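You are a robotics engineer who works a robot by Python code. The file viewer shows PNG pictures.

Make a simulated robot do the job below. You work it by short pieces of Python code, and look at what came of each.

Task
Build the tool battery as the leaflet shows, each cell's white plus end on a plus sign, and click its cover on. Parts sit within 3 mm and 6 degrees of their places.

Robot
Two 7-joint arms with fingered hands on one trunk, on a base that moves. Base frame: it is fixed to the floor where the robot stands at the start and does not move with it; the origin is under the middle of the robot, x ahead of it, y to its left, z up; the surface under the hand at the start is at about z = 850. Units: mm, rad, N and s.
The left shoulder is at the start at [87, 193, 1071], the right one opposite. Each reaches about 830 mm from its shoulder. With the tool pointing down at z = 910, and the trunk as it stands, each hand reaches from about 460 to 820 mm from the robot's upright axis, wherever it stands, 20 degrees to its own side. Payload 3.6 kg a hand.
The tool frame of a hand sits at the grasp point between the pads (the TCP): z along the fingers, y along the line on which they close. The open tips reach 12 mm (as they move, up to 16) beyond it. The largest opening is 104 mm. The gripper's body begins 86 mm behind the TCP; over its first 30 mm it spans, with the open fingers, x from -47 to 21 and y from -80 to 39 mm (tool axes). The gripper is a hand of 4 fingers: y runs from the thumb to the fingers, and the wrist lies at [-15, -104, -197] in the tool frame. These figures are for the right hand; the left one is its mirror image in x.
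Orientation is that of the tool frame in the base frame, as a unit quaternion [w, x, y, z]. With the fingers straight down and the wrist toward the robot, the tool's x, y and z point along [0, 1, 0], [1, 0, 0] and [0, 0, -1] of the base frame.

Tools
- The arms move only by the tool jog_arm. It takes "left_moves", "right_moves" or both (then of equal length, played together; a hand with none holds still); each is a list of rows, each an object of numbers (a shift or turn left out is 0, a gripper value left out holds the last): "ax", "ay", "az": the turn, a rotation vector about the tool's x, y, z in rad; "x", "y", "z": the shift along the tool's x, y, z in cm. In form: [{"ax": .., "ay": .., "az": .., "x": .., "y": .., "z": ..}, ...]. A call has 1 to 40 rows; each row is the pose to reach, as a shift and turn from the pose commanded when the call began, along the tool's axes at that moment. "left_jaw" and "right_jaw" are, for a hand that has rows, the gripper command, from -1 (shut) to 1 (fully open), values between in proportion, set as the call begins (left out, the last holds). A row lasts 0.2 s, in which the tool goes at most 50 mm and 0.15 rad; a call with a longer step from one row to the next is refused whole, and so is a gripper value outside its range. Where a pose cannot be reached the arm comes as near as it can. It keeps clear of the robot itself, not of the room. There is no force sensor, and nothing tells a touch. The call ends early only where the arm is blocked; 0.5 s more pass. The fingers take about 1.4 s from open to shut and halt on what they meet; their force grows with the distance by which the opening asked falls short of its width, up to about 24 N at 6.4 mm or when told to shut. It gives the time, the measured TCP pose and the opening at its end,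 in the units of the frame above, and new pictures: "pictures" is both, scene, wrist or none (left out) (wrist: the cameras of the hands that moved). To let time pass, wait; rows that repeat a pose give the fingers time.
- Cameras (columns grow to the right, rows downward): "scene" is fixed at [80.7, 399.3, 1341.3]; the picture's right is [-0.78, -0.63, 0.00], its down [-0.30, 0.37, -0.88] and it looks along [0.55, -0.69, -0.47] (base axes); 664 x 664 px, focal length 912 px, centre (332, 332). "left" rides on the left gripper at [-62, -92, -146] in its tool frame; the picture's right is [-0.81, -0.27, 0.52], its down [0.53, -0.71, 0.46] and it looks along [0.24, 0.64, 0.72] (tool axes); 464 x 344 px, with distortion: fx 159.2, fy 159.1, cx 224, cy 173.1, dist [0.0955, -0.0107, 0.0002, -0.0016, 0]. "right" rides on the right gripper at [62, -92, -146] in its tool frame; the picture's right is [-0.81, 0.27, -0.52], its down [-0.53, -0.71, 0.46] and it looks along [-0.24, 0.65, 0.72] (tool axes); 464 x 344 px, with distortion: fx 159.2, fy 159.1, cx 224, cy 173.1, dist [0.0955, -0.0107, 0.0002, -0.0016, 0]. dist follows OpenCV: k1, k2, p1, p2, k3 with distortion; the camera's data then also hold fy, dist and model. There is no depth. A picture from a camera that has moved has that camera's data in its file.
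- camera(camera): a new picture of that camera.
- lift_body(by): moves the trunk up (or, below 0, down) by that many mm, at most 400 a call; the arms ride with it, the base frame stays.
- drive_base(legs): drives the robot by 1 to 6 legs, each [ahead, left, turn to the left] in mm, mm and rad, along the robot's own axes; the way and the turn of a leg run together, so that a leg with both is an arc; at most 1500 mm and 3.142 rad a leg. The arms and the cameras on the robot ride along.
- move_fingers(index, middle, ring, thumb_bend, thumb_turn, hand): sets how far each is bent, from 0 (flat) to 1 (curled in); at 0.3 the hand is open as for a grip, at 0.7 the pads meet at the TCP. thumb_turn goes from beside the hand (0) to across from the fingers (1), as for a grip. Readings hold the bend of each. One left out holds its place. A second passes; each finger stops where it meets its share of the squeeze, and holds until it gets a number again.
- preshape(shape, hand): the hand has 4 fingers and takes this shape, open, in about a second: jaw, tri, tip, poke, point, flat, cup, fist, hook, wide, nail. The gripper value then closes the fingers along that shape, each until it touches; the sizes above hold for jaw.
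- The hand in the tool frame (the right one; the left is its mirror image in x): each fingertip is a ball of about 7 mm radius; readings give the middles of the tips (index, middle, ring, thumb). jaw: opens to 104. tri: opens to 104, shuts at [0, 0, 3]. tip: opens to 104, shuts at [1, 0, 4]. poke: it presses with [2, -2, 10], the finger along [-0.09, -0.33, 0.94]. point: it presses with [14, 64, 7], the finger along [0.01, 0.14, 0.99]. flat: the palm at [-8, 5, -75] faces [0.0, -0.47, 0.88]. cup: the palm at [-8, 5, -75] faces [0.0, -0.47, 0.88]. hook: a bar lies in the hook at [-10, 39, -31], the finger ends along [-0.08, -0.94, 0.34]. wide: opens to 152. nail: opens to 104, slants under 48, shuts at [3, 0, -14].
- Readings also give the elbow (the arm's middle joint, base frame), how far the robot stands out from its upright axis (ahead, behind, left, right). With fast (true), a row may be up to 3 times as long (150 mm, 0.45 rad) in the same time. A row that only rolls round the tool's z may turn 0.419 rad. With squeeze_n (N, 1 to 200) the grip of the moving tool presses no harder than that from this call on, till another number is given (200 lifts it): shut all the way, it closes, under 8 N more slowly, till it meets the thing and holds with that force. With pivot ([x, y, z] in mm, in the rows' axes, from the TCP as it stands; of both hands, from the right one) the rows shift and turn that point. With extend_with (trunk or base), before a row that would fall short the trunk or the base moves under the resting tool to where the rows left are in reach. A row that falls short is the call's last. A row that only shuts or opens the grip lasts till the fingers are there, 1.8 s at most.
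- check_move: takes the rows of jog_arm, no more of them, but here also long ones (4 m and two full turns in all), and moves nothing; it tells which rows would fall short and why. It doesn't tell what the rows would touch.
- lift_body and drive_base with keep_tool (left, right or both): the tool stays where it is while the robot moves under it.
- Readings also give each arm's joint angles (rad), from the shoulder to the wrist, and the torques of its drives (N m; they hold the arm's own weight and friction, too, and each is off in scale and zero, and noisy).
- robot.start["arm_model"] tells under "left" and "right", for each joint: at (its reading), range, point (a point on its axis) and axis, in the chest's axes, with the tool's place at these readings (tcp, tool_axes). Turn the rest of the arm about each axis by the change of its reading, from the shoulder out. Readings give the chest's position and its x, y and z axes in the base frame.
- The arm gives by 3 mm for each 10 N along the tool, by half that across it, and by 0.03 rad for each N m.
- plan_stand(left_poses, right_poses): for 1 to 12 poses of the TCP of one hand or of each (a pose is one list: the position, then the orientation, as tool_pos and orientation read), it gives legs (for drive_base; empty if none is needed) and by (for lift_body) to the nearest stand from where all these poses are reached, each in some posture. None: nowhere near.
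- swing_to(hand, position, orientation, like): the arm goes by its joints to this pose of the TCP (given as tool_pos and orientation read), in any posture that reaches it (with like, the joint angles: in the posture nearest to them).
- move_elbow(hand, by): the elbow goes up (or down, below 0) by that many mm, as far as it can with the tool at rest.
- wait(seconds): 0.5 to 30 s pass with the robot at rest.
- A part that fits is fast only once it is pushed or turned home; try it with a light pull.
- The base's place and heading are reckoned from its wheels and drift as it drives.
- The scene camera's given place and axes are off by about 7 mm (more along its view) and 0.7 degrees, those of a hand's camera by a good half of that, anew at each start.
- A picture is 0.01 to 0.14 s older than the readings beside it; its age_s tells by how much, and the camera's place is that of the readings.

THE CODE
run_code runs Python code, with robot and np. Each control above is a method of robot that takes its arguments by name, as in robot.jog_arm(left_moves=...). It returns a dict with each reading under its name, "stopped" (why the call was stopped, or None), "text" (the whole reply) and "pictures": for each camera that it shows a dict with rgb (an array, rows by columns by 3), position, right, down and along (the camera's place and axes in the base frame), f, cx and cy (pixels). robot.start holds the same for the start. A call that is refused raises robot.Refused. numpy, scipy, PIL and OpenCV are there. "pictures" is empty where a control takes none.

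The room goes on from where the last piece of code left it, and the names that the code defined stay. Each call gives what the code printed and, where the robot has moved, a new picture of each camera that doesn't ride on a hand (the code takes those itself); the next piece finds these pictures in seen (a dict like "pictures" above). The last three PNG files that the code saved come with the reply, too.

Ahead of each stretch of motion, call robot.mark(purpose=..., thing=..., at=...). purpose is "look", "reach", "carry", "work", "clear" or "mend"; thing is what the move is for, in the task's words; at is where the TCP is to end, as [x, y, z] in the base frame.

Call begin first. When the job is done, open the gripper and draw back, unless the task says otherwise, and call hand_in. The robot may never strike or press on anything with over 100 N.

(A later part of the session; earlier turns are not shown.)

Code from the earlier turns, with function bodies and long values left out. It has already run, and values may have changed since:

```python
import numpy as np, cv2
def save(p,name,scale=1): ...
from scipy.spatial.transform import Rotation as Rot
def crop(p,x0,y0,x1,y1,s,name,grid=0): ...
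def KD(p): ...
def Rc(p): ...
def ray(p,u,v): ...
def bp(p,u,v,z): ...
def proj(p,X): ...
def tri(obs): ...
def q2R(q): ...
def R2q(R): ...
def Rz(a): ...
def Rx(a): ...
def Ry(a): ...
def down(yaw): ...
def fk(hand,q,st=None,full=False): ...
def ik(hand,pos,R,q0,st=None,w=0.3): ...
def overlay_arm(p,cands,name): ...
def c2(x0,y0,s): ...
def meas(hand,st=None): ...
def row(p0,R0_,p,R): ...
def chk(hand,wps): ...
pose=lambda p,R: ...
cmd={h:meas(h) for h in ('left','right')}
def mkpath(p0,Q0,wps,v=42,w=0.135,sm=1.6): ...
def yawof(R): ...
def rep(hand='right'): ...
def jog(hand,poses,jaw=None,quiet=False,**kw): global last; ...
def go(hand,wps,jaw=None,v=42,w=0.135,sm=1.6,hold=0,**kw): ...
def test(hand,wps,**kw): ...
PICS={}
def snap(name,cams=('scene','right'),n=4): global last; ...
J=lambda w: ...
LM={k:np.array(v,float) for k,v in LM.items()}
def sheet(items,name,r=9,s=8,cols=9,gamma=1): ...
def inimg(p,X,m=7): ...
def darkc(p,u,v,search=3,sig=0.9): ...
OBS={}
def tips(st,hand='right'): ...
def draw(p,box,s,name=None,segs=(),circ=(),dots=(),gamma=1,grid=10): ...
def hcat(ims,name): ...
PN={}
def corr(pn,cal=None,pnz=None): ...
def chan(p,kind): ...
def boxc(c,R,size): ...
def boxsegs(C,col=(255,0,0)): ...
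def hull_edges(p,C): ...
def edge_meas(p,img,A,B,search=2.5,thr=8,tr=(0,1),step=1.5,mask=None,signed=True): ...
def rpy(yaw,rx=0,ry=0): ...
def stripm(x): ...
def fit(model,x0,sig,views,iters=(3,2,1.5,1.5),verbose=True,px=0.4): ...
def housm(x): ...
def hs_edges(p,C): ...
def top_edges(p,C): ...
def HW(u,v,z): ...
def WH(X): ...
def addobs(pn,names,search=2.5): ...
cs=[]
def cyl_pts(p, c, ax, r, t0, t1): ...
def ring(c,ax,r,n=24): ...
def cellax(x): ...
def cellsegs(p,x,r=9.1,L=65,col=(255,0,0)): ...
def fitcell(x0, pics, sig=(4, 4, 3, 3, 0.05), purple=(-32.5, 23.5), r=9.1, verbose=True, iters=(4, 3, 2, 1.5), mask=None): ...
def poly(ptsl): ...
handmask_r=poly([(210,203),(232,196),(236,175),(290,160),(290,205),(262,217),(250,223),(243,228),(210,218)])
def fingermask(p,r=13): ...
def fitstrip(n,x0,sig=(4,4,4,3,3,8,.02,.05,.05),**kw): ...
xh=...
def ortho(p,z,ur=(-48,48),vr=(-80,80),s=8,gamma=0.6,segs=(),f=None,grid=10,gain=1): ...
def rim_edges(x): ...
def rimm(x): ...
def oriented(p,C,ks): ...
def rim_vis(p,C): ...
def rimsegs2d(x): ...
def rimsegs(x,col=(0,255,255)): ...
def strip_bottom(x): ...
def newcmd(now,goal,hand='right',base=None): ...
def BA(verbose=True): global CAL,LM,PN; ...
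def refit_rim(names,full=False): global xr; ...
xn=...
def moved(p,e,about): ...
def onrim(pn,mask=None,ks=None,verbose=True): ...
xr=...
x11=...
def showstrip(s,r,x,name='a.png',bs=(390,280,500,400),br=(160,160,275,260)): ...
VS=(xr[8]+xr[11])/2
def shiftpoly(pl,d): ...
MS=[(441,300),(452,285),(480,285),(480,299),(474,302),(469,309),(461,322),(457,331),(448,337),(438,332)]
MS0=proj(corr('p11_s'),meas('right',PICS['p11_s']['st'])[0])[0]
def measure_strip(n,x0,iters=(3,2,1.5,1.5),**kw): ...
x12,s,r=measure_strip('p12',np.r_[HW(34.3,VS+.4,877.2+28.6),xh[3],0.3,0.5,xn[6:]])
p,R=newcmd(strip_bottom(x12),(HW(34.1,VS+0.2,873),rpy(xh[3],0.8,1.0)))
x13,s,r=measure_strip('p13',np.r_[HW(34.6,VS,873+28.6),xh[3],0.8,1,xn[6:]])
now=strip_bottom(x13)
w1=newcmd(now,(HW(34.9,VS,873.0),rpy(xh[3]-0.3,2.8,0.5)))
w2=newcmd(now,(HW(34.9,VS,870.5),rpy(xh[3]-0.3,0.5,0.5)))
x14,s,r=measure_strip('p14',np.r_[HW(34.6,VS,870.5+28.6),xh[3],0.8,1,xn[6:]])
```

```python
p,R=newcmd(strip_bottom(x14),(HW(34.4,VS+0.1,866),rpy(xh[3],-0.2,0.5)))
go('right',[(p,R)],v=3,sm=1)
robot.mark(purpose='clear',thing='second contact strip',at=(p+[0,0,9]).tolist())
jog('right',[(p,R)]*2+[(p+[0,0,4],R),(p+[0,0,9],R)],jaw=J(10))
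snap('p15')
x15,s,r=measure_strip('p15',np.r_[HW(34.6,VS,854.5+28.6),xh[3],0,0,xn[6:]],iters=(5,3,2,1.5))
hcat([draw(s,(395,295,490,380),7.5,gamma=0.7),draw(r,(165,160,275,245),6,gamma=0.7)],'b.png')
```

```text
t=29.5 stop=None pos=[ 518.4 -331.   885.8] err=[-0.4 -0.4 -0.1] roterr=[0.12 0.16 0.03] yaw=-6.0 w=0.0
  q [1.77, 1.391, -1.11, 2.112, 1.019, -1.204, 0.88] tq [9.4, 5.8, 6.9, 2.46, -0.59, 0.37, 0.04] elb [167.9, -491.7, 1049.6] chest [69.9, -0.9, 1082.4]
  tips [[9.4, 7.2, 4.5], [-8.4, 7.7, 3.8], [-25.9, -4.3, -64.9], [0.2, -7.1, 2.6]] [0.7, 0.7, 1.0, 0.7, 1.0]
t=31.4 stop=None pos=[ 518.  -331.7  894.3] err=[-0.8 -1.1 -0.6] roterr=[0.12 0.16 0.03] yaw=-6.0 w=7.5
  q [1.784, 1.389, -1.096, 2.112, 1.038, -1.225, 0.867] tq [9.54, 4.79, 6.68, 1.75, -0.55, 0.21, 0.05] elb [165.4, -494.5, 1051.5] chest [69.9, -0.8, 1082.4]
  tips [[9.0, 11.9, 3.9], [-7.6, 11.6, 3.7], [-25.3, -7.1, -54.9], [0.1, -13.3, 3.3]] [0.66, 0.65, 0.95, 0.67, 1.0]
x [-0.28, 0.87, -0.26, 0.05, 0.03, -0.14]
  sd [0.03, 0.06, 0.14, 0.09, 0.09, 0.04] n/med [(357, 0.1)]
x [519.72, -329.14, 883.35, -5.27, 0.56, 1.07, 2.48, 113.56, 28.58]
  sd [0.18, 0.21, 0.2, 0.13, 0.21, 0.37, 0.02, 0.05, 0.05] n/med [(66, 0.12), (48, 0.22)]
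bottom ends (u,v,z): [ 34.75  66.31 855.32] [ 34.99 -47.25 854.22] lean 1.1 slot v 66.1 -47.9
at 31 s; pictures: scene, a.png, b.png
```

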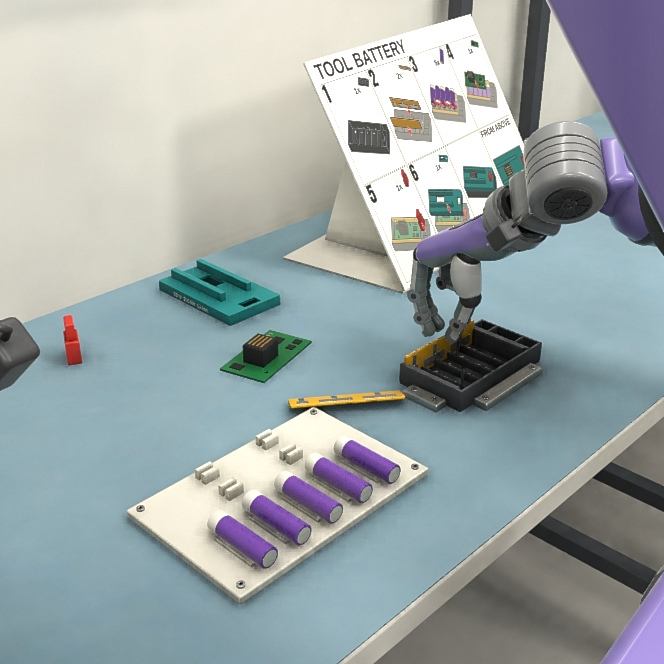

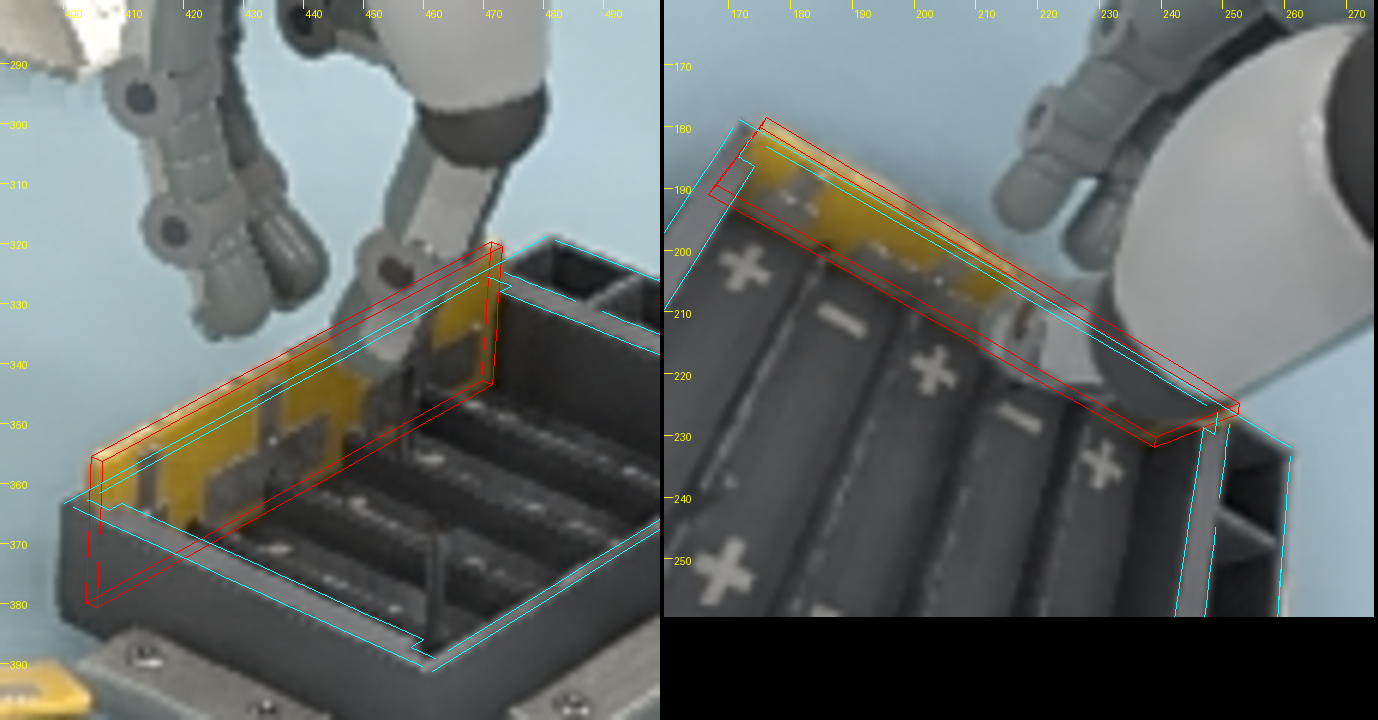

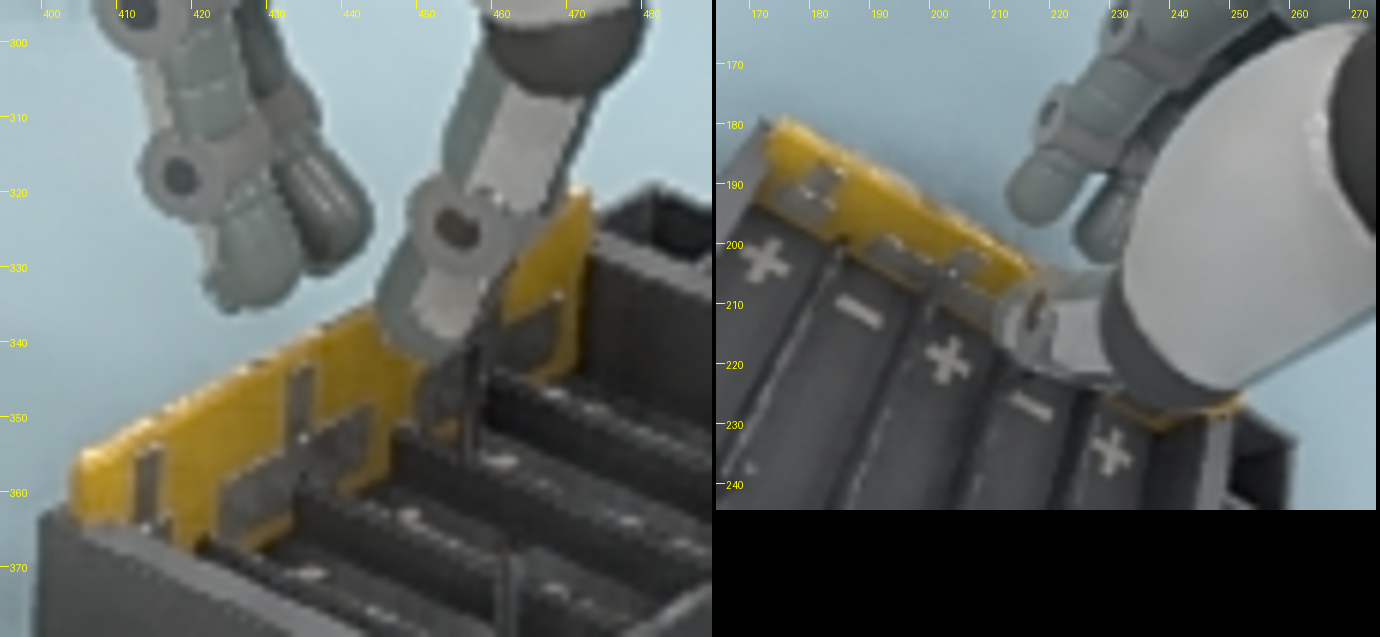

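```python
cs=np.array(cs);eL=cs[0]+cs[1]-cs[2]-cs[3];eL/=np.linalg.norm(eL);eT=cs[0]+cs[3]-cs[1]-cs[2];eT-=eL*(eT@eL);eT/=np.linalg.norm(eT)
Rf0=np.array([np.cross(eL,eT),eL,eT]).T   # strip axes: x back side, y along, z to its top edge
print(Rf0.round(2))
def freem(R0_,size):
    def m(x): return boxc(x[:3],Rot.from_rotvec(np.radians(x[3:6])).as_matrix()@R0_,size)
    return m
SZ=xn[6:].copy()
addobs('p15_r',['t2','s1']);BA(False)
e=fit(freem(Rf0,SZ),np.r_[cs.mean(0),0,0,0],[3,3,3,5,5,5],[(corr(n),'orange',hull_edges,12) for n in('p15_s','p15_r','p5_r')])
cF=e[:3];RF=Rot.from_rotvec(np.radians(e[3:6])).as_matrix()@Rf0;print(boxc(cF,RF,SZ).round(1),RF.round(3))
yawF=np.degrees(np.arctan2(RF[1,2],RF[0,2]));print(yawF)
def tilt(yaw,ax=0,ay=0): return down(yaw)@Rx(ax)@Ry(ay)
print(tilt(yawF,10).round(2))
g=cF+RF[:,1]*12
test('left',[([530,60,980],down(-25)),(g+[-10,10,50],tilt(yawF,10)),(g,tilt(yawF,10))])
test('left',[([530,60,980],down(-25)),(g,tilt(yawF,10)),([540,-100,990],tilt(-90,-60))])
for a in(-60,-45,-75):
    R=tilt(-90,a);print(R.round(2),ik('left',np.array([545,-100,990.]),R,np.array([2.02,0.39,-1.35,1.63,1.33,-1.11,0.18])))
    Rr_=np.array([np.cross(-R[:,2],-R[:,1]),-R[:,2],-R[:,1]]).T
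    print(ik('right',np.array([500,-105,1000.]),Rr_,np.array([1.75,0.6,-0.92,1.65,1.59,-1.44,-0.57])))
```

```text
[[-0.22  0.69  0.69]
 [ 0.19  0.73 -0.66]
 [-0.96 -0.01 -0.29]]
rms 0.181 {('p7_r', 't2'): [-0.0, -1.0], ('p8_r', 's1'): [-0.2, -0.8]}
x [548.22, -204.3, 857.45, 1.63, 1.28, 0.21]
  sd [0.06, 0.06, 0.05, 0.1, 0.1, 0.06] n/med [(159, 0.09), (157, 0.11), (145, 0.07)]
[[ 499.9 -236.8  863.6]
 [ 519.6 -255.3  854.3]
 [ 577.5 -153.9  862.9]
 [ 597.2 -172.4  853.6]
 [ 499.3 -236.2  861.3]
 [ 519.  -254.7  852. ]
 [ 576.9 -153.3  860.6]
 [ 596.6 -171.8  851.3]] [[-0.242  0.683  0.689]
 [ 0.219  0.73  -0.647]
 [-0.945 -0.006 -0.326]]
-43.21801882492843
[[ 0.68  0.72 -0.13]
 [ 0.73 -0.67  0.12]
 [ 0.   -0.17 -0.98]]
16 rows: every row is in reach
26 rows: every row is in reach
[[ 1.    0.    0.  ]
 [ 0.   -0.5  -0.87]
 [ 0.    0.87 -0.5 ]] (array([ 1.48526073,  0.32756098, -0.68629936,  1.47186597,  2.18267643,
       -0.91352083, -1.12892271]), np.float64(0.011986711933666195))
(array([ 1.5715834 ,  0.7571376 , -0.49750363,  1.68701535,  2.05239101,
       -1.40879677, -0.77377154]), np.float64(0.0003173761048692485))
[[ 1.    0.    0.  ]
 [ 0.   -0.71 -0.71]
 [ 0.    0.71 -0.71]] (array([ 1.63045198,  0.34670894, -0.75351817,  1.49289183,  1.95278548,
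       -0.99587461, -0.85674506]), np.float64(0.0016079764578699682))
(array([ 1.36497657,  0.684382  , -0.29903927,  1.66900005,  2.14410649,
       -1.36386203, -0.88917178]), np.float64(0.00045312886929783474))
[[ 1.    0.    0.  ]
 [ 0.   -0.26 -0.97]
 [ 0.    0.97 -0.26]] (array([ 1.30631808,  0.16509734, -0.47345269,  1.39834134,  2.24791224,
       -1.01292758, -1.32904463]), np.float64(0.007628765112703255))
(array([ 1.77116046,  0.74307756, -0.66449273,  1.68606735,  1.93360116,
       -1.51952539, -0.65220929]), np.float64(0.00016772053732505064))
at 31 s; pictures: scene
```

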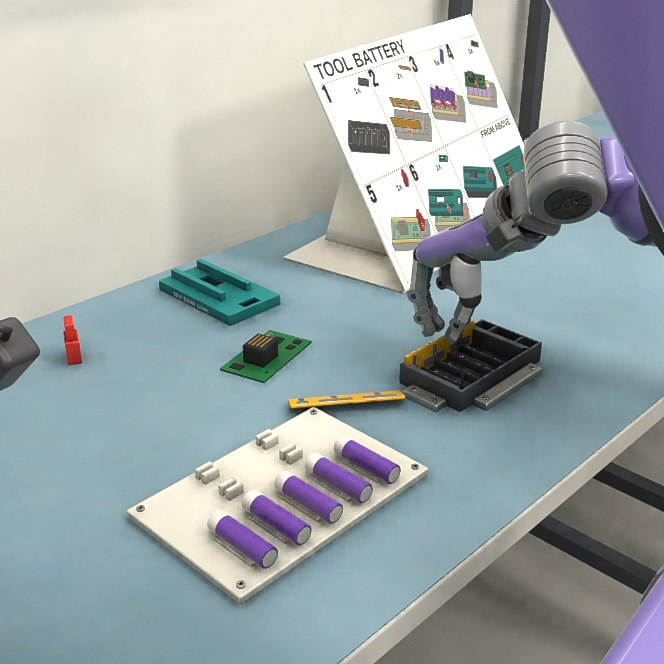

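```python
robot.mark(purpose='mend',thing='fallen contact strip',at=(g+[0,0,-5]).tolist())
last=robot.preshape(shape='nail',hand='left');rep('left')
RL=tilt(yawF,11)
h=g-RL[:,2]*32
go('left',[([520,40,985],down(-25)),(g-RL[:,2]*70,RL),(h,RL,20)],jaw=J(41))
snap('q1',('scene','right','left'))
p=corr('q1_r');q=corr('q1_l');T=tips(last,'left')
sg=boxsegs(boxc(cF,RF,SZ))
hcat([draw(p,(60,50,190,210),5,segs=sg,circ=[(t,6) for t in T]),draw(q,(160,140,300,280),5,segs=sg,circ=[(t,6) for t in T])],'a.png')
save(PICS['q1_l'],'b.png',2.5)
draw(corr('q1_s'),(270,310,430,430),8,'c.png',circ=[(t,6) for t in T])
```

```text
t=32.3 stop=None pos=[ 449.4  319.9 1019.4] err=[-0.6 -0.1 -0.6] roterr=[-0.08  0.08  0.  ] yaw=-0.0 w=103.3
  q [2.286, 1.466, -1.154, 2.182, 1.466, -1.513, 0.707] tq [8.08, -1.04, 6.62, -2.12, -0.5, 0.61, 0.12] elb [147.1, 500.7, 1089.6] chest [69.9, -0.8, 1082.3]
  tips [[-1.0, 58.2, 2.8], [8.9, -4.0, -45.6], [24.9, -7.6, -50.9], [-0.7, -58.7, 1.6]] [0.31, 0.92, 0.92, 0.3, 0.97]
t=36.1 stop=None pos=[ 562.6 -199.3  888.1] err=[ 1.7  0.4 -0.7] roterr=[0.01 0.   0.01] yaw=-43.2 w=41.7
  q [2.194, -0.178, -1.496, 0.998, 1.363, -1.23, 0.449] tq [17.42, 1.23, 6.68, -0.6, -0.33, 0.59, 0.12] elb [387.1, 109.7, 1080.7] chest [69.9, -0.9, 1082.5]
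  tips [[-1.6, 28.1, -14.1], [9.1, -3.3, -46.9], [24.9, -6.6, -55.0], [-1.0, -28.1, -14.2]] [0.64, 0.93, 0.95, 0.42, 1.0]
at 36 s; pictures: scene, a.png, b.png, c.png
```

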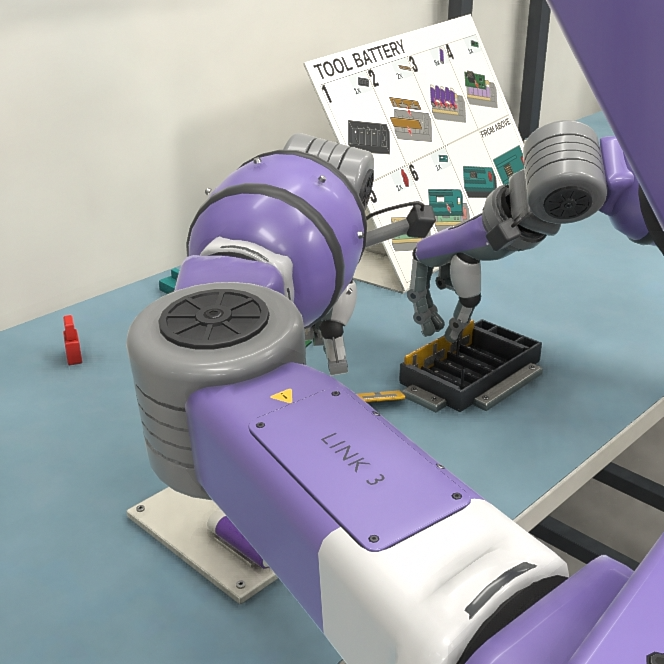

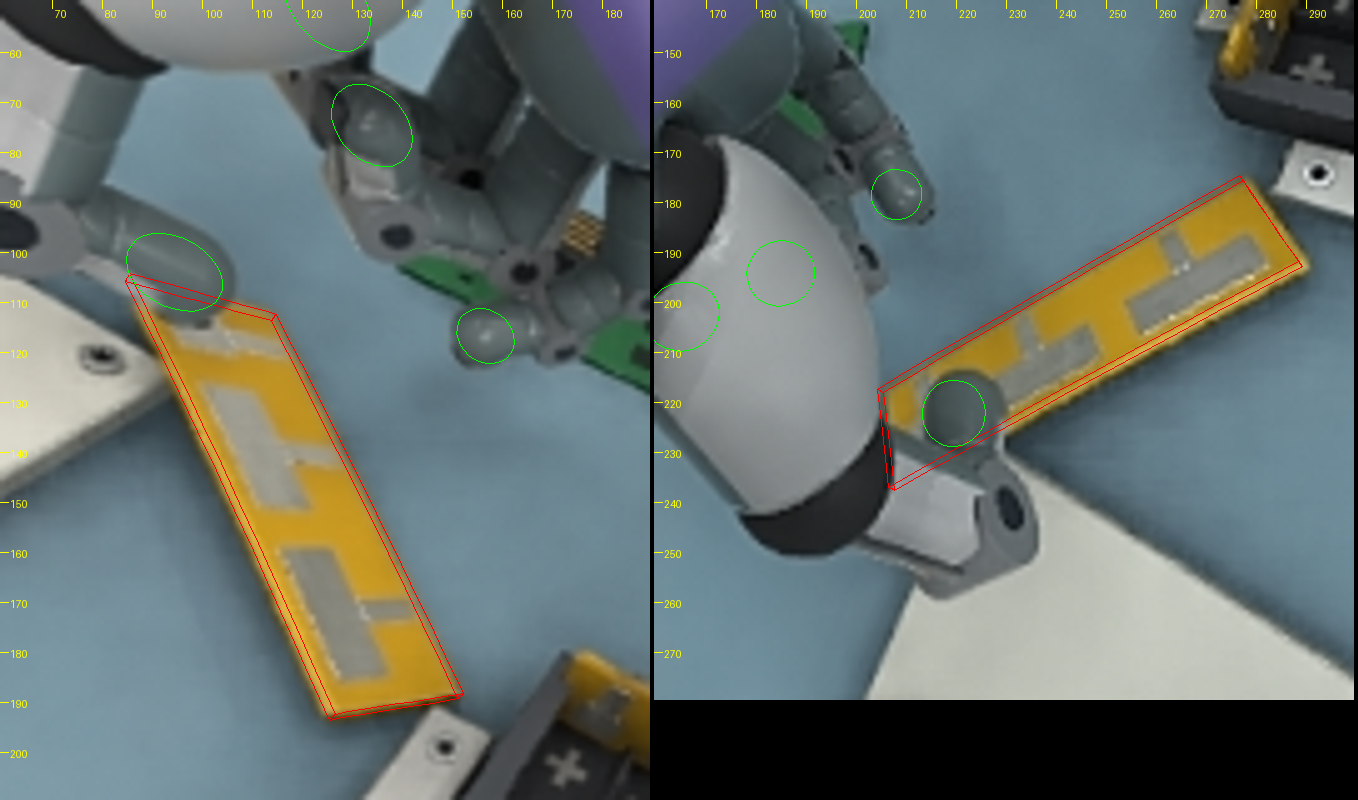

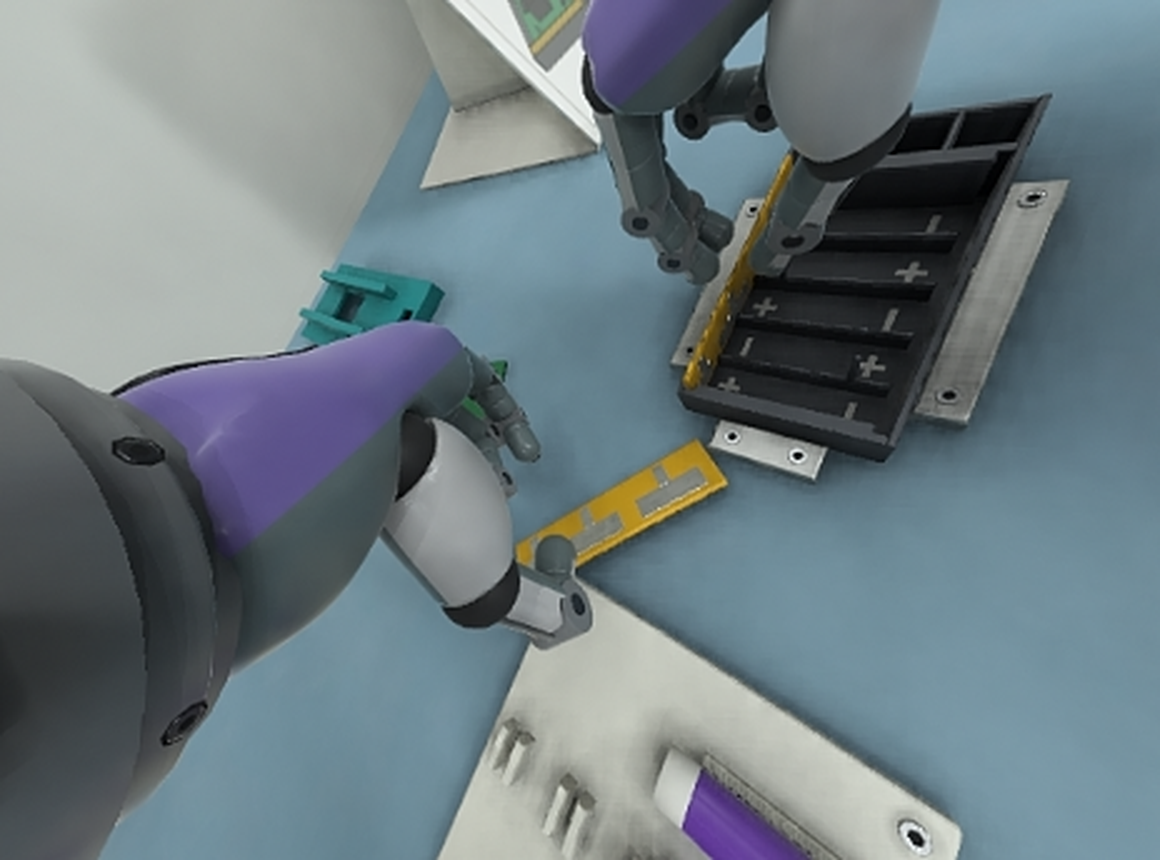

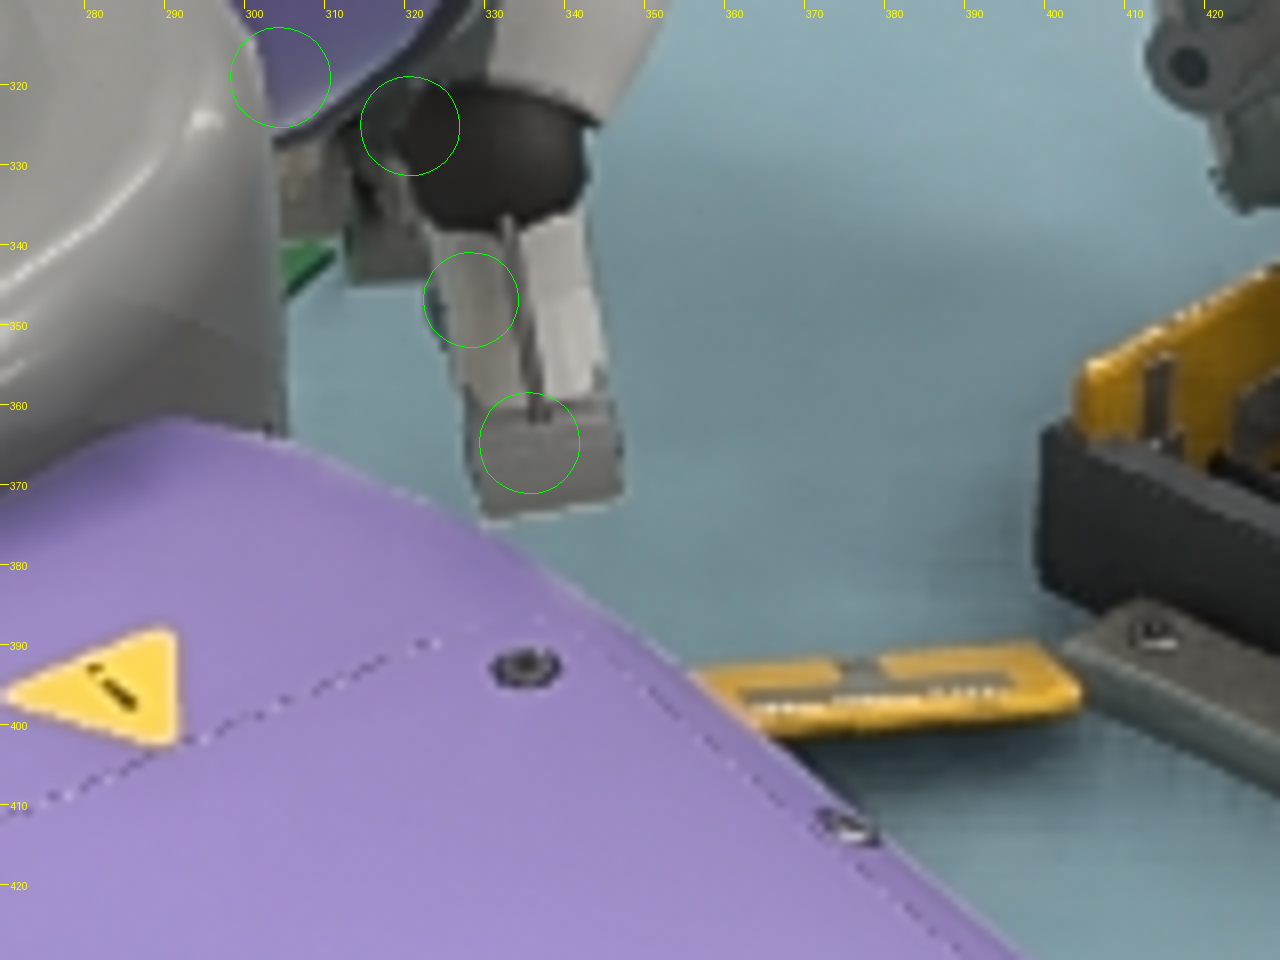

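```python
it=addobs('q1_l',['s1','s2','s3','s4','s5','s6','t3'],search=4)+addobs('q1_r',['s1','s2','s3','s4','t2'],search=3.5)
sheet(it,'a.png')
BA()
p=corr('q1_r');q=corr('q1_l');T=[t+PN['q1_l'][3:] for t in tips(last,'left')]
hcat([draw(p,(55,70,185,140),10,circ=[(T[0],6),(T[3],7.5)])],'b.png')
hcat([draw(q,(185,150,245,265),9,circ=[(T[0],6),(T[3],7.5)])],'c.png')
```

```text
scene [0.11 0.2  0.14] [-0.6  2.6 -6.6] sd [1.9 1.9 1.8]
right [-0.05 -0.12  0.05] [ 1.4  1.1 -6.2] sd [0.7 0.7 1.4]
left [-0.23  0.08 -0.3 ] [ 1.4 -1.1 -3.5] sd [1.  1.2 1.5]
{'p0_l': [-0.1, -0.7, -0.1], 'p0_r': [0.1, 0.8, 0.3], 'p10_r': [-0.1, 0.2, 0.1], 'p11_r': [-1.9, 0.7, -0.2], 'p12_r': [0.0, -0.3, 0.0], 'p13_r': [0.0, -0.0, -0.2], 'p14_r': [0.6, 0.2, 0.4], 'p15_r': [0.0, -0.6, 0.0], 'p2_r': [-0.1, -0.6, -0.1], 'p3_r': [0.6, -0.0, 0.3], 'p4_r': [-0.3, -1.4, -0.1], 'p5_r': [0.6, 0.6, -0.3], 'p6_r': [-0.4, -0.1, -0.1], 'p7_r': [-0.4, -0.1, -0.2], 'p8_r': [0.9, 0.3, -0.2], 'p9_r': [-0.1, 0.9, 0.2], 'q1_l': [0.3, 0.3, 0.1], 'q1_r': [0.1, -0.6, -0.0]}
{'s1': [502.5, -257.6, 861.0], 's2': [476.7, -255.2, 861.0], 's3': [438.5, -289.1, 861.0], 's4': [430.8, -370.3, 861.0], 's5': [534.1, -298.0, 861.0], 's6': [527.0, -379.1, 861.0], 't1': [573.8, 38.4, 861.0], 't2': [554.9, -162.3, 861.0], 't3': [428.7, -150.5, 861.0], 't4': [447.7, 50.3, 861.0]}
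rms 0.177 {('p1_s', 's3'): [-0.8, -0.1], ('p7_r', 't2'): [-0.0, -1.0], ('p8_r', 's1'): [-0.2, -0.8]}
at 36 s; pictures: a.png, b.png, c.png
```

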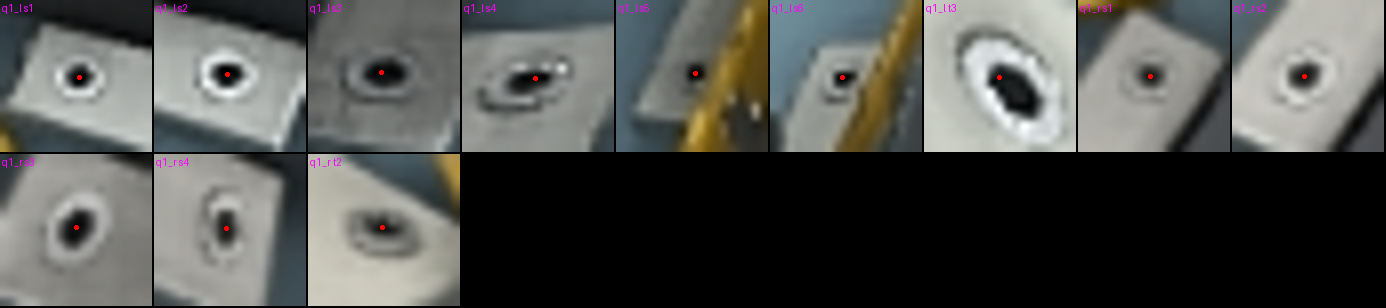

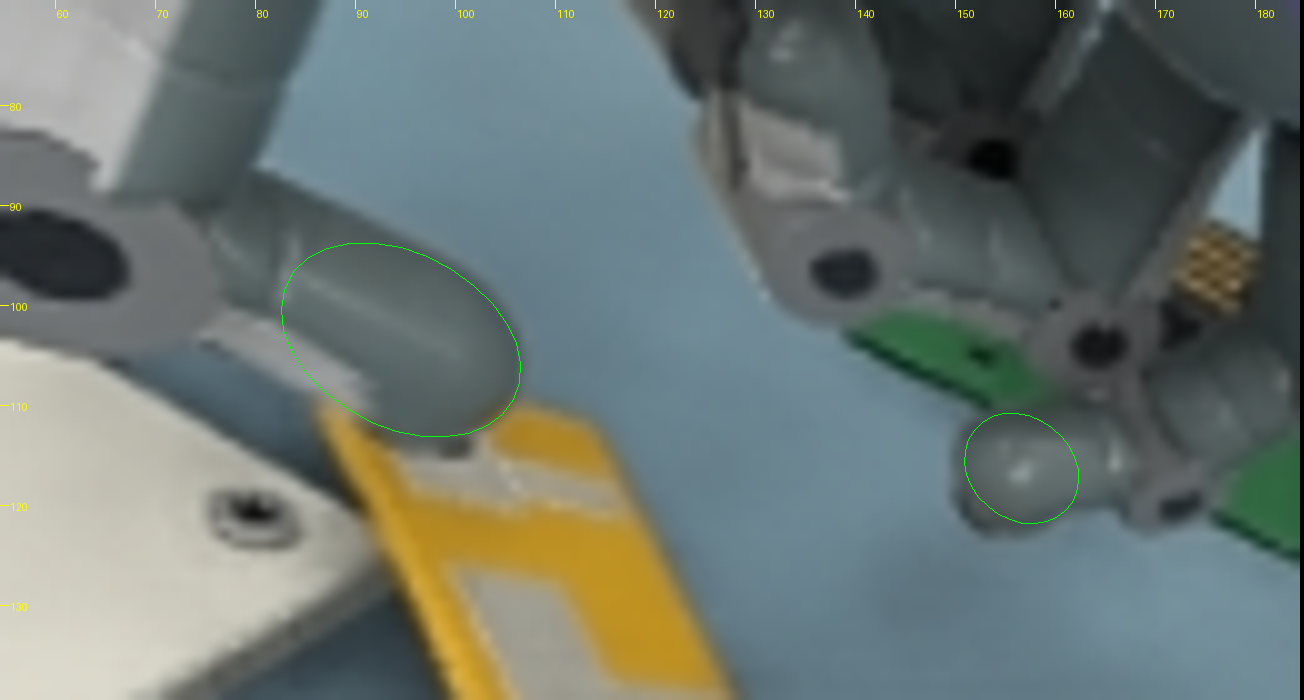

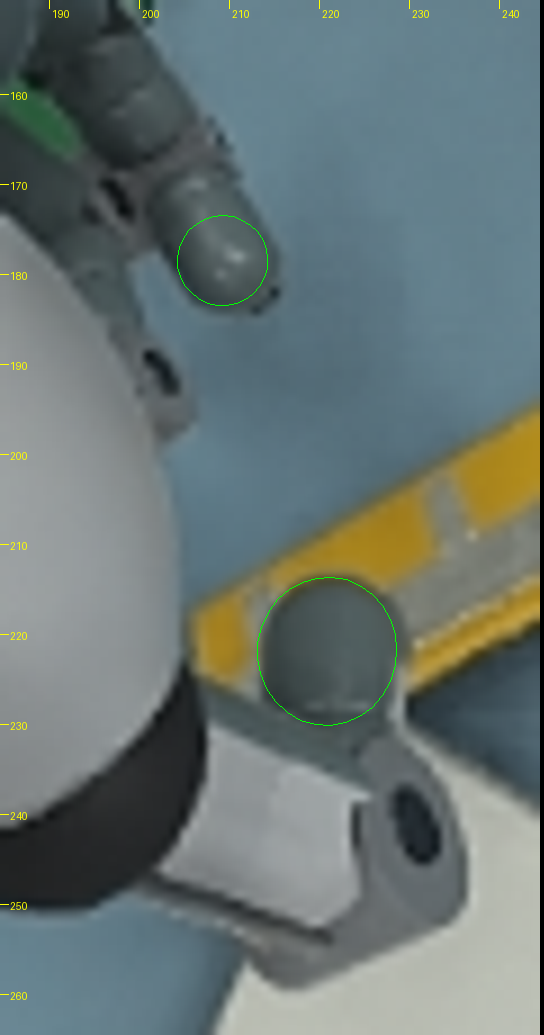

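```python
OBS['q1_l','t3']=darkc(PICS['q1_l'],*(OBS['q1_l','t3']+[2,1.8]),search=1.5,sig=2.2)
OBS['q1_l','s4']=darkc(PICS['q1_l'],*OBS['q1_l','s4'],search=2,sig=1.6)
BA()
p=corr('q1_r');q=corr('q1_l');pl,Rl=meas('left');pl=pl+PN['q1_l'][3:]
for a,b in [((151.5,121.2),(214,183.1)),((156.6,116.2),(209.2,178.3)),((95,103.3),(221.2,221.5)),((59.5,95),(230.8,241))]:
    X,r=tri([(p,*a),(q,*b)]);print((Rl.T@(X-pl)).round(1),r)
d=ray(p,101.5,114.3);o=p['position'];t=((pl+Rl@[-1,0,0]-o)@Rl[:,0])/(d@Rl[:,0]);print('thumb nail',(Rl.T@(o+t*d-pl)).round(1))
e=fit(freem(RF,SZ),np.r_[cF,0,0,0],[3,3,3,5,5,5],[(corr(n),'orange',hull_edges,12) for n in('p15_s','p15_r','p5_r','q1_l')])
cF=e[:3];RF=Rot.from_rotvec(np.radians(e[3:6])).as_matrix()@RF;print(boxc(cF,RF,SZ).round(1))
xr=fit(rimm,xr,[1,.01,1,1]+[1]*11,[(corr(n),'gray',rim_vis,4) for n in('p5_r','p11_r','p0_r','p2_r')]+[(q,'gray',lambda p,C:oriented(p,C,[4,5,6,7,8,9,10]),4)],iters=(1.8,1.3,1.2));xh[:4]=xr[:4];VS=(xr[8]+xr[11])/2
ortho(q,xh[2],gain=1.8,gamma=0.8,segs=rimsegs2d(xr)).save('a.png')
# tray outline
def traym(x): return boxc([x[0],x[1],x[2]-x[6]/2],Rz(x[3]),x[4:7])
xt=fit(traym,np.r_[np.mean([LM[k] for k in('t1','t2','t3','t4')],0)-[0,0,2],-5.4,141,216,6.5],[2,2,2,1,3,3,2],[(corr(n),'warm',hull_edges,8) for n in('p15_s','p2_r','p0_r','q1_l','p5_r')])
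print(traym(xt).round(1))
```

```text
scene [0.12 0.17 0.17] [-0.2  2.7 -6.5] sd [1.9 1.9 1.8]
right [-0.02 -0.12  0.07] [ 1.5  1.1 -6. ] sd [0.7 0.7 1.4]
left [-0.06  0.2  -0.27] [ 1.1 -0.5 -2.5] sd [1.  1.2 1.5]
{'p0_l': [-0.3, -0.5, -0.1], 'p0_r': [0.0, 0.8, 0.3], 'p10_r': [-0.1, 0.1, 0.1], 'p11_r': [-1.9, 0.7, -0.2], 'p12_r': [0.0, -0.3, 0.0], 'p13_r': [0.1, -0.0, -0.2], 'p14_r': [0.6, 0.3, 0.4], 'p15_r': [0.0, -0.5, -0.0], 'p2_r': [-0.2, -0.6, 0.0], 'p3_r': [0.6, -0.1, 0.3], 'p4_r': [-0.3, -1.5, -0.1], 'p5_r': [0.6, 0.6, -0.3], 'p6_r': [-0.4, -0.1, -0.0], 'p7_r': [-0.4, -0.2, -0.2], 'p8_r': [0.9, 0.3, -0.2], 'p9_r': [-0.1, 0.9, 0.2], 'q1_l': [0.4, 0.0, 0.1], 'q1_r': [0.1, -0.5, -0.0]}
{'s1': [502.7, -257.5, 860.9], 's2': [476.9, -255.2, 860.9], 's3': [438.6, -289.1, 860.8], 's4': [430.9, -370.2, 860.9], 's5': [534.2, -298.0, 860.9], 's6': [526.8, -379.5, 860.9], 't1': [574.0, 38.3, 861.1], 't2': [555.0, -162.3, 861.0], 't3': [428.7, -150.3, 861.1], 't4': [447.8, 50.3, 861.1]}
rms 0.18 {('p1_s', 's3'): [-0.8, -0.1], ('p7_r', 't2'): [-0.0, -1.0], ('p8_r', 's1'): [-0.2, -0.8]}
[-2.5 24.4 -6.4] [array([ 0., -0.]), array([0., 0.])]
[ -2.5  26.8 -15.5] [array([ 0.1, -0. ]), array([0.1, 0.1])]
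[ -2.4 -29.  -16.1] [array([ 0.2, -0. ]), array([0.1, 0.1])]
[ -9.4 -51.4 -23.3] [array([0.2, 0. ]), array([0. , 0.1])]
thumb nail [ -1.  -21.8  -3.4]
x [547.47, -203.74, 857.94, -0.02, -0.04, -0.03]
  sd [0.05, 0.05, 0.05, 0.1, 0.1, 0.05] n/med [(159, 0.09), (157, 0.13), (145, 0.06), (120, 0.09)]
[[ 499.1 -236.2  864.1]
 [ 518.8 -254.7  854.8]
 [ 576.7 -153.3  863.4]
 [ 596.4 -171.8  854.1]
 [ 498.5 -235.7  861.8]
 [ 518.2 -254.2  852.5]
 [ 576.1 -152.8  861.1]
 [ 595.8 -171.3  851.8]]
x [482.62, -335.02, 875.33, -5.52, 38.87, 36.99, 31.98, 69.7, 67.05, 63.88, -44.06, -47.18, -50.43, -67.93, -67.82]
  sd [0.03, 0.01, 0.07, 0.02, 0.03, 0.03, 0.17, 1.0, 0.11, 0.04, 0.08, 0.17, 0.08, 0.13, 0.09] n/med [(447, 0.16), (456, 0.13), (257, 0.3), (158, 0.22), (274, 0.17)]
x [501.23, -55.96, 858.98, -5.36, 143.73, 219.31, 6.61]
  sd [0.02, 0.02, 0.05, 0.01, 0.07, 0.05, 0.09] n/med [(450, 0.1), (308, 0.1), (219, 0.31), (186, 0.07), (218, 0.09)]
[[ 419.4 -158.4  852.4]
 [ 419.4 -158.4  859. ]
 [ 439.9   59.9  852.4]
 [ 439.9   59.9  859. ]
 [ 562.5 -171.8  852.4]
 [ 562.5 -171.8  859. ]
 [ 583.    46.5  852.4]
 [ 583.    46.5  859. ]]
at 36 s; pictures: a.png
```

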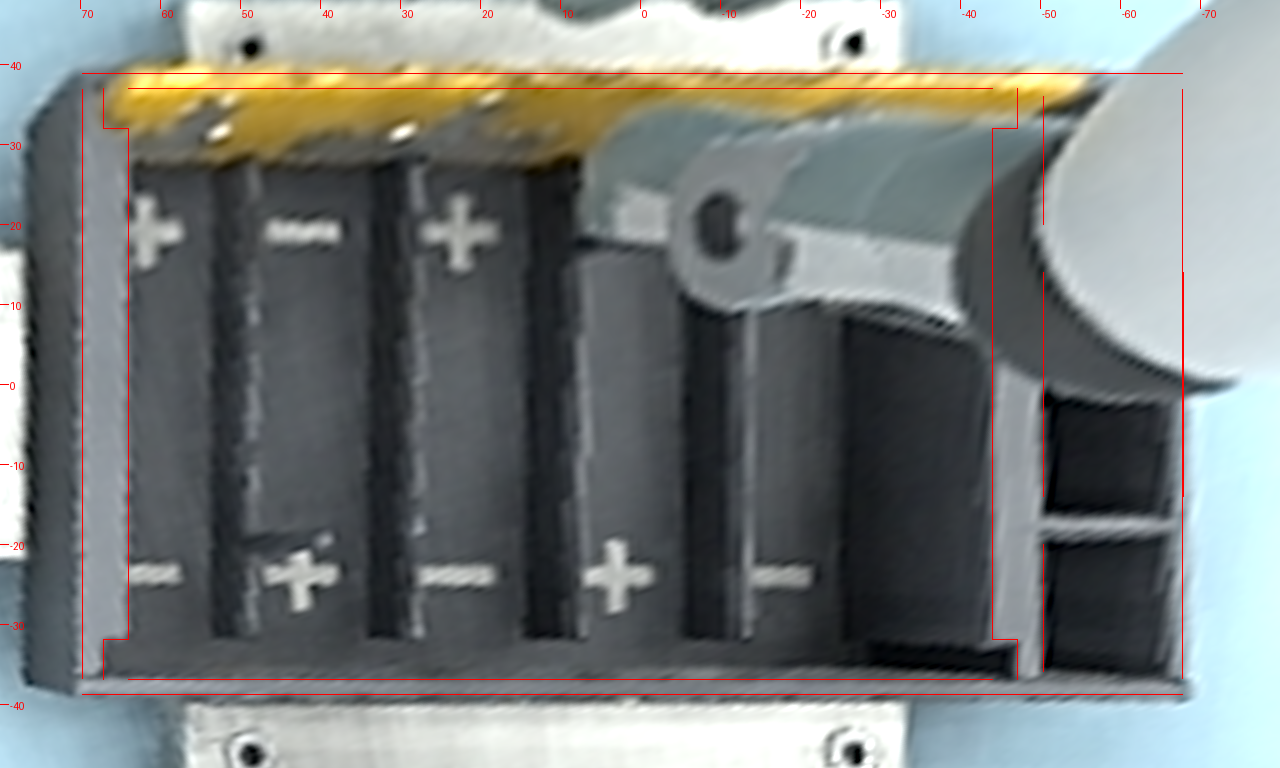

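```python
es=np.array([np.cos(np.radians(yawF)),np.sin(np.radians(yawF)),0])
gt=cF+RF[:,1]*11+es*(-6.3);gt[2]=849.6
off=meas('left')[0]+PN['q1_l'][3:]-cmd['left'][0];print(off)
gc=gt-off*0.8
robot.mark(purpose='mend',thing='fallen contact strip',at=gt.tolist())
go('left',[(gc+[0,0,14],RL,10),(gc,RL,5)],jaw=J(36))
snap('q2',('right','left'))
T=[t+PN['q1_l'][3:] for t in tips(last,'left')];sg=boxsegs(boxc(cF,RF,SZ))
hcat([draw(corr('q2_r'),(70,90,170,180),7),draw(corr('q2_l'),(180,160,280,260),6.5)],'a.png')
```

```text
[ 2.11827686  0.46548672 -0.58519534]
t=37.9 stop=None pos=[ 550.  -191.8  850.7] err=[ 1.3 -0.   0.6] roterr=[0.01 0.   0.01] yaw=-43.2 w=35.9
  q [2.126, -0.119, -1.536, 1.127, 1.293, -1.192, 0.532] tq [16.9, 0.21, 6.76, -0.13, -0.37, 0.68, 0.14] elb [395.3, 128.7, 1060.5] chest [69.9, -0.8, 1082.5]
  tips [[-1.9, 25.0, -14.1], [9.1, -3.3, -46.9], [24.9, -6.6, -55.0], [0.0, -26.3, -14.9]] [0.67, 0.93, 0.95, 0.47, 1.0]
at 38 s; pictures: scene, a.png
```

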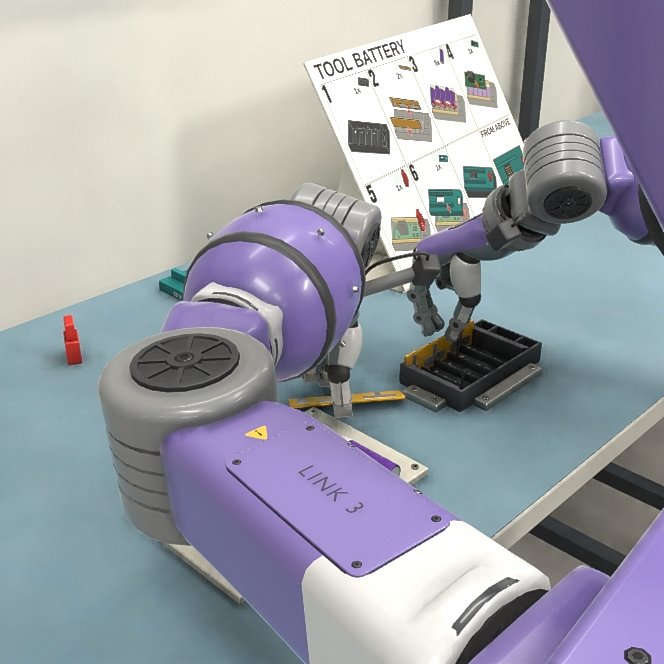

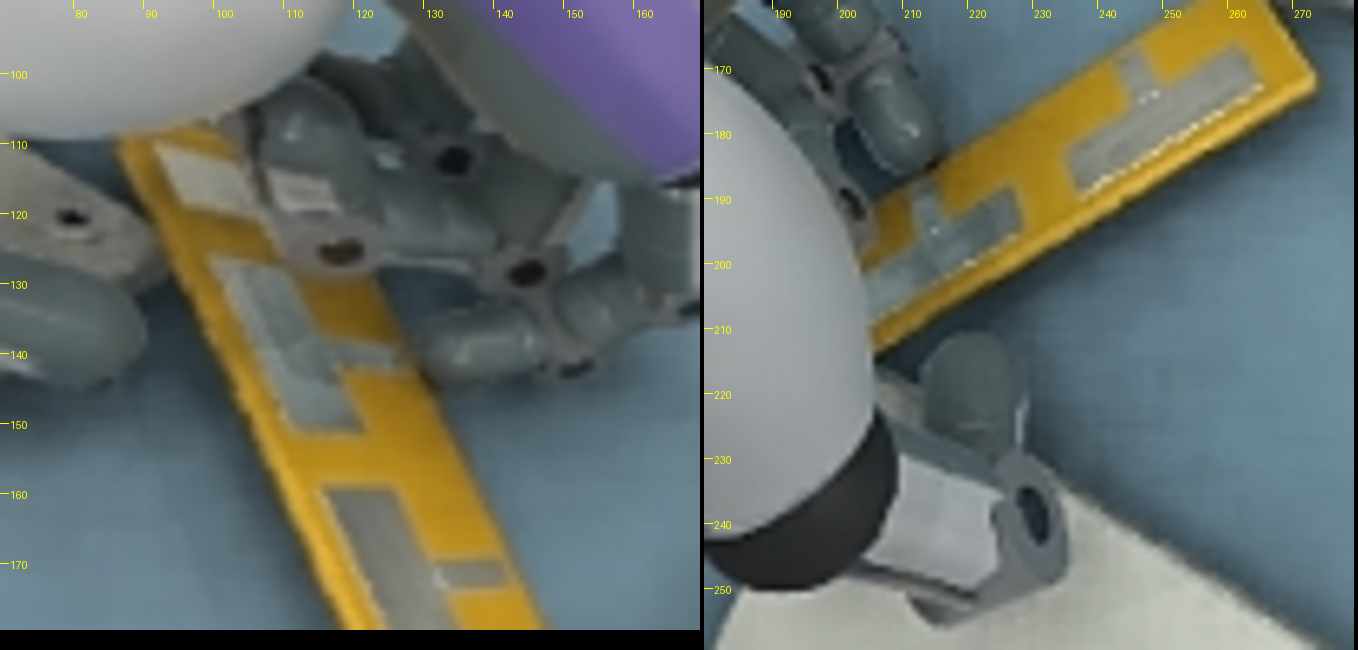

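```python
jog('left',[(gc+[0,0,-1.2]+es*1.0,RL)]*3,jaw=-1,squeeze_n=5)
snap('q3',('right','left'))
hcat([draw(corr('q3_r'),(70,90,170,200),6),draw(corr('q3_l'),(180,140,290,250),6.5)],'a.png')
```

```text
t=38.9 stop=None pos=[ 551.9 -193.6  848. ] err=[ 2.5 -1.1 -0.9] roterr=[0.01 0.   0.01] yaw=-43.2 w=31.4
  q [2.124, -0.124, -1.536, 1.117, 1.292, -1.189, 0.527] tq [17.38, 0.02, 6.8, -0.31, -0.33, 0.54, 0.1] elb [392.3, 125.9, 1058.2] chest [69.9, -0.8, 1082.5]
  tips [[-2.1, 24.6, -14.6], [9.1, -3.3, -46.9], [24.9, -6.6, -55.0], [-2.2, -17.9, -15.4]] [0.68, 0.93, 0.95, 0.5, 1.0]
at 39 s; pictures: scene, a.png
```

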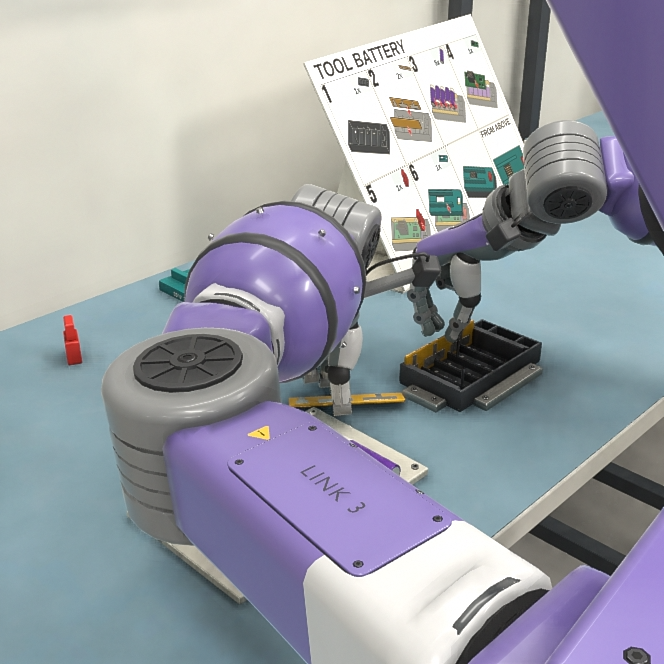

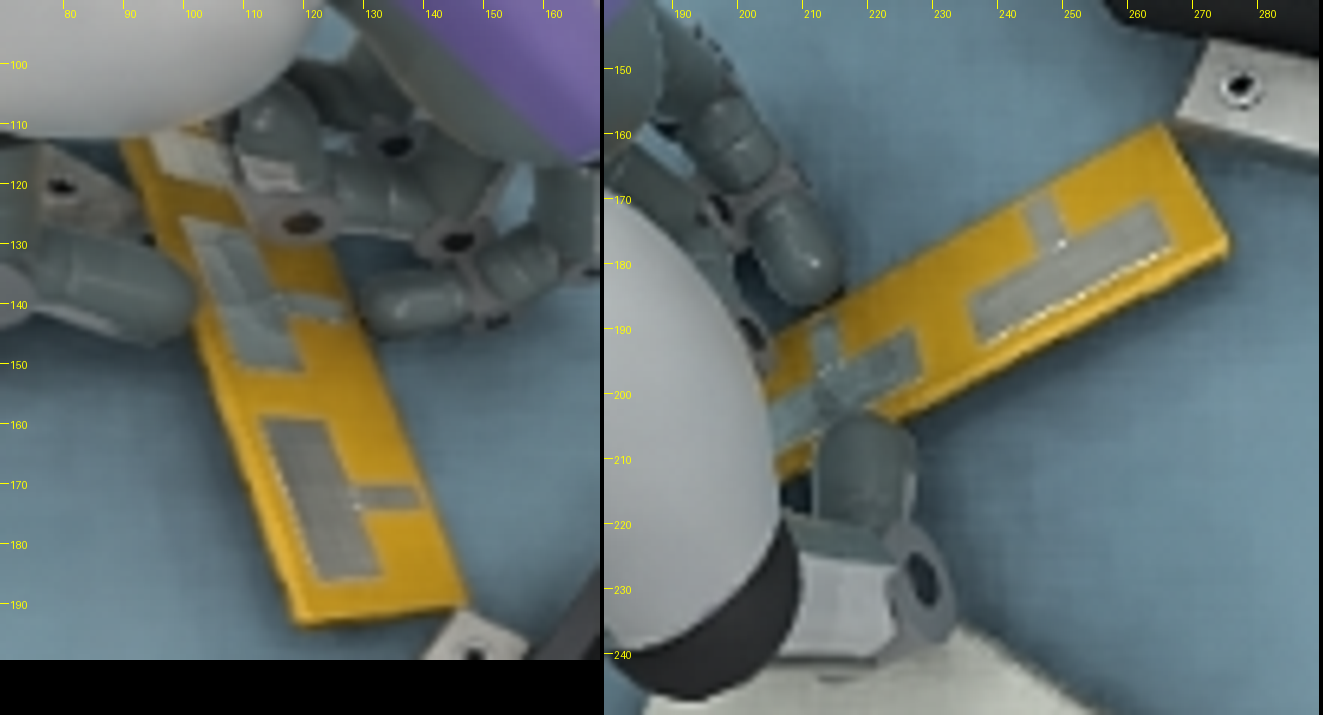

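```python
p0,_=cmd['left']
jog('left',[(p0,RL),(p0,RL),(p0+[0,0,3],RL),(p0+[0,0,8],RL),(p0+[0,0,14],RL)])
snap('q4',('right','left'))
hcat([draw(corr('q4_r'),(60,80,160,200),6),draw(corr('q4_l'),(180,140,290,250),6.5)],'a.png')
```

```text
t=41.3 stop=None pos=[ 550.  -193.1  863.1] err=[ 0.6 -0.6  0.2] roterr=[0.01 0.   0.01] yaw=-43.2 w=9.4
  q [2.145, -0.122, -1.517, 1.119, 1.304, -1.213, 0.524] tq [17.21, -0.37, 6.98, -0.44, -0.31, 0.5, 0.08] elb [394.0, 125.2, 1067.1] chest [69.9, -0.8, 1082.5]
  tips [[-3.0, 11.6, -13.1], [9.1, -3.3, -46.9], [25.4, -7.5, -55.8], [-2.5, -11.5, -14.4]] [0.74, 0.93, 0.95, 0.5, 1.0]
at 41 s; pictures: scene, a.png
```

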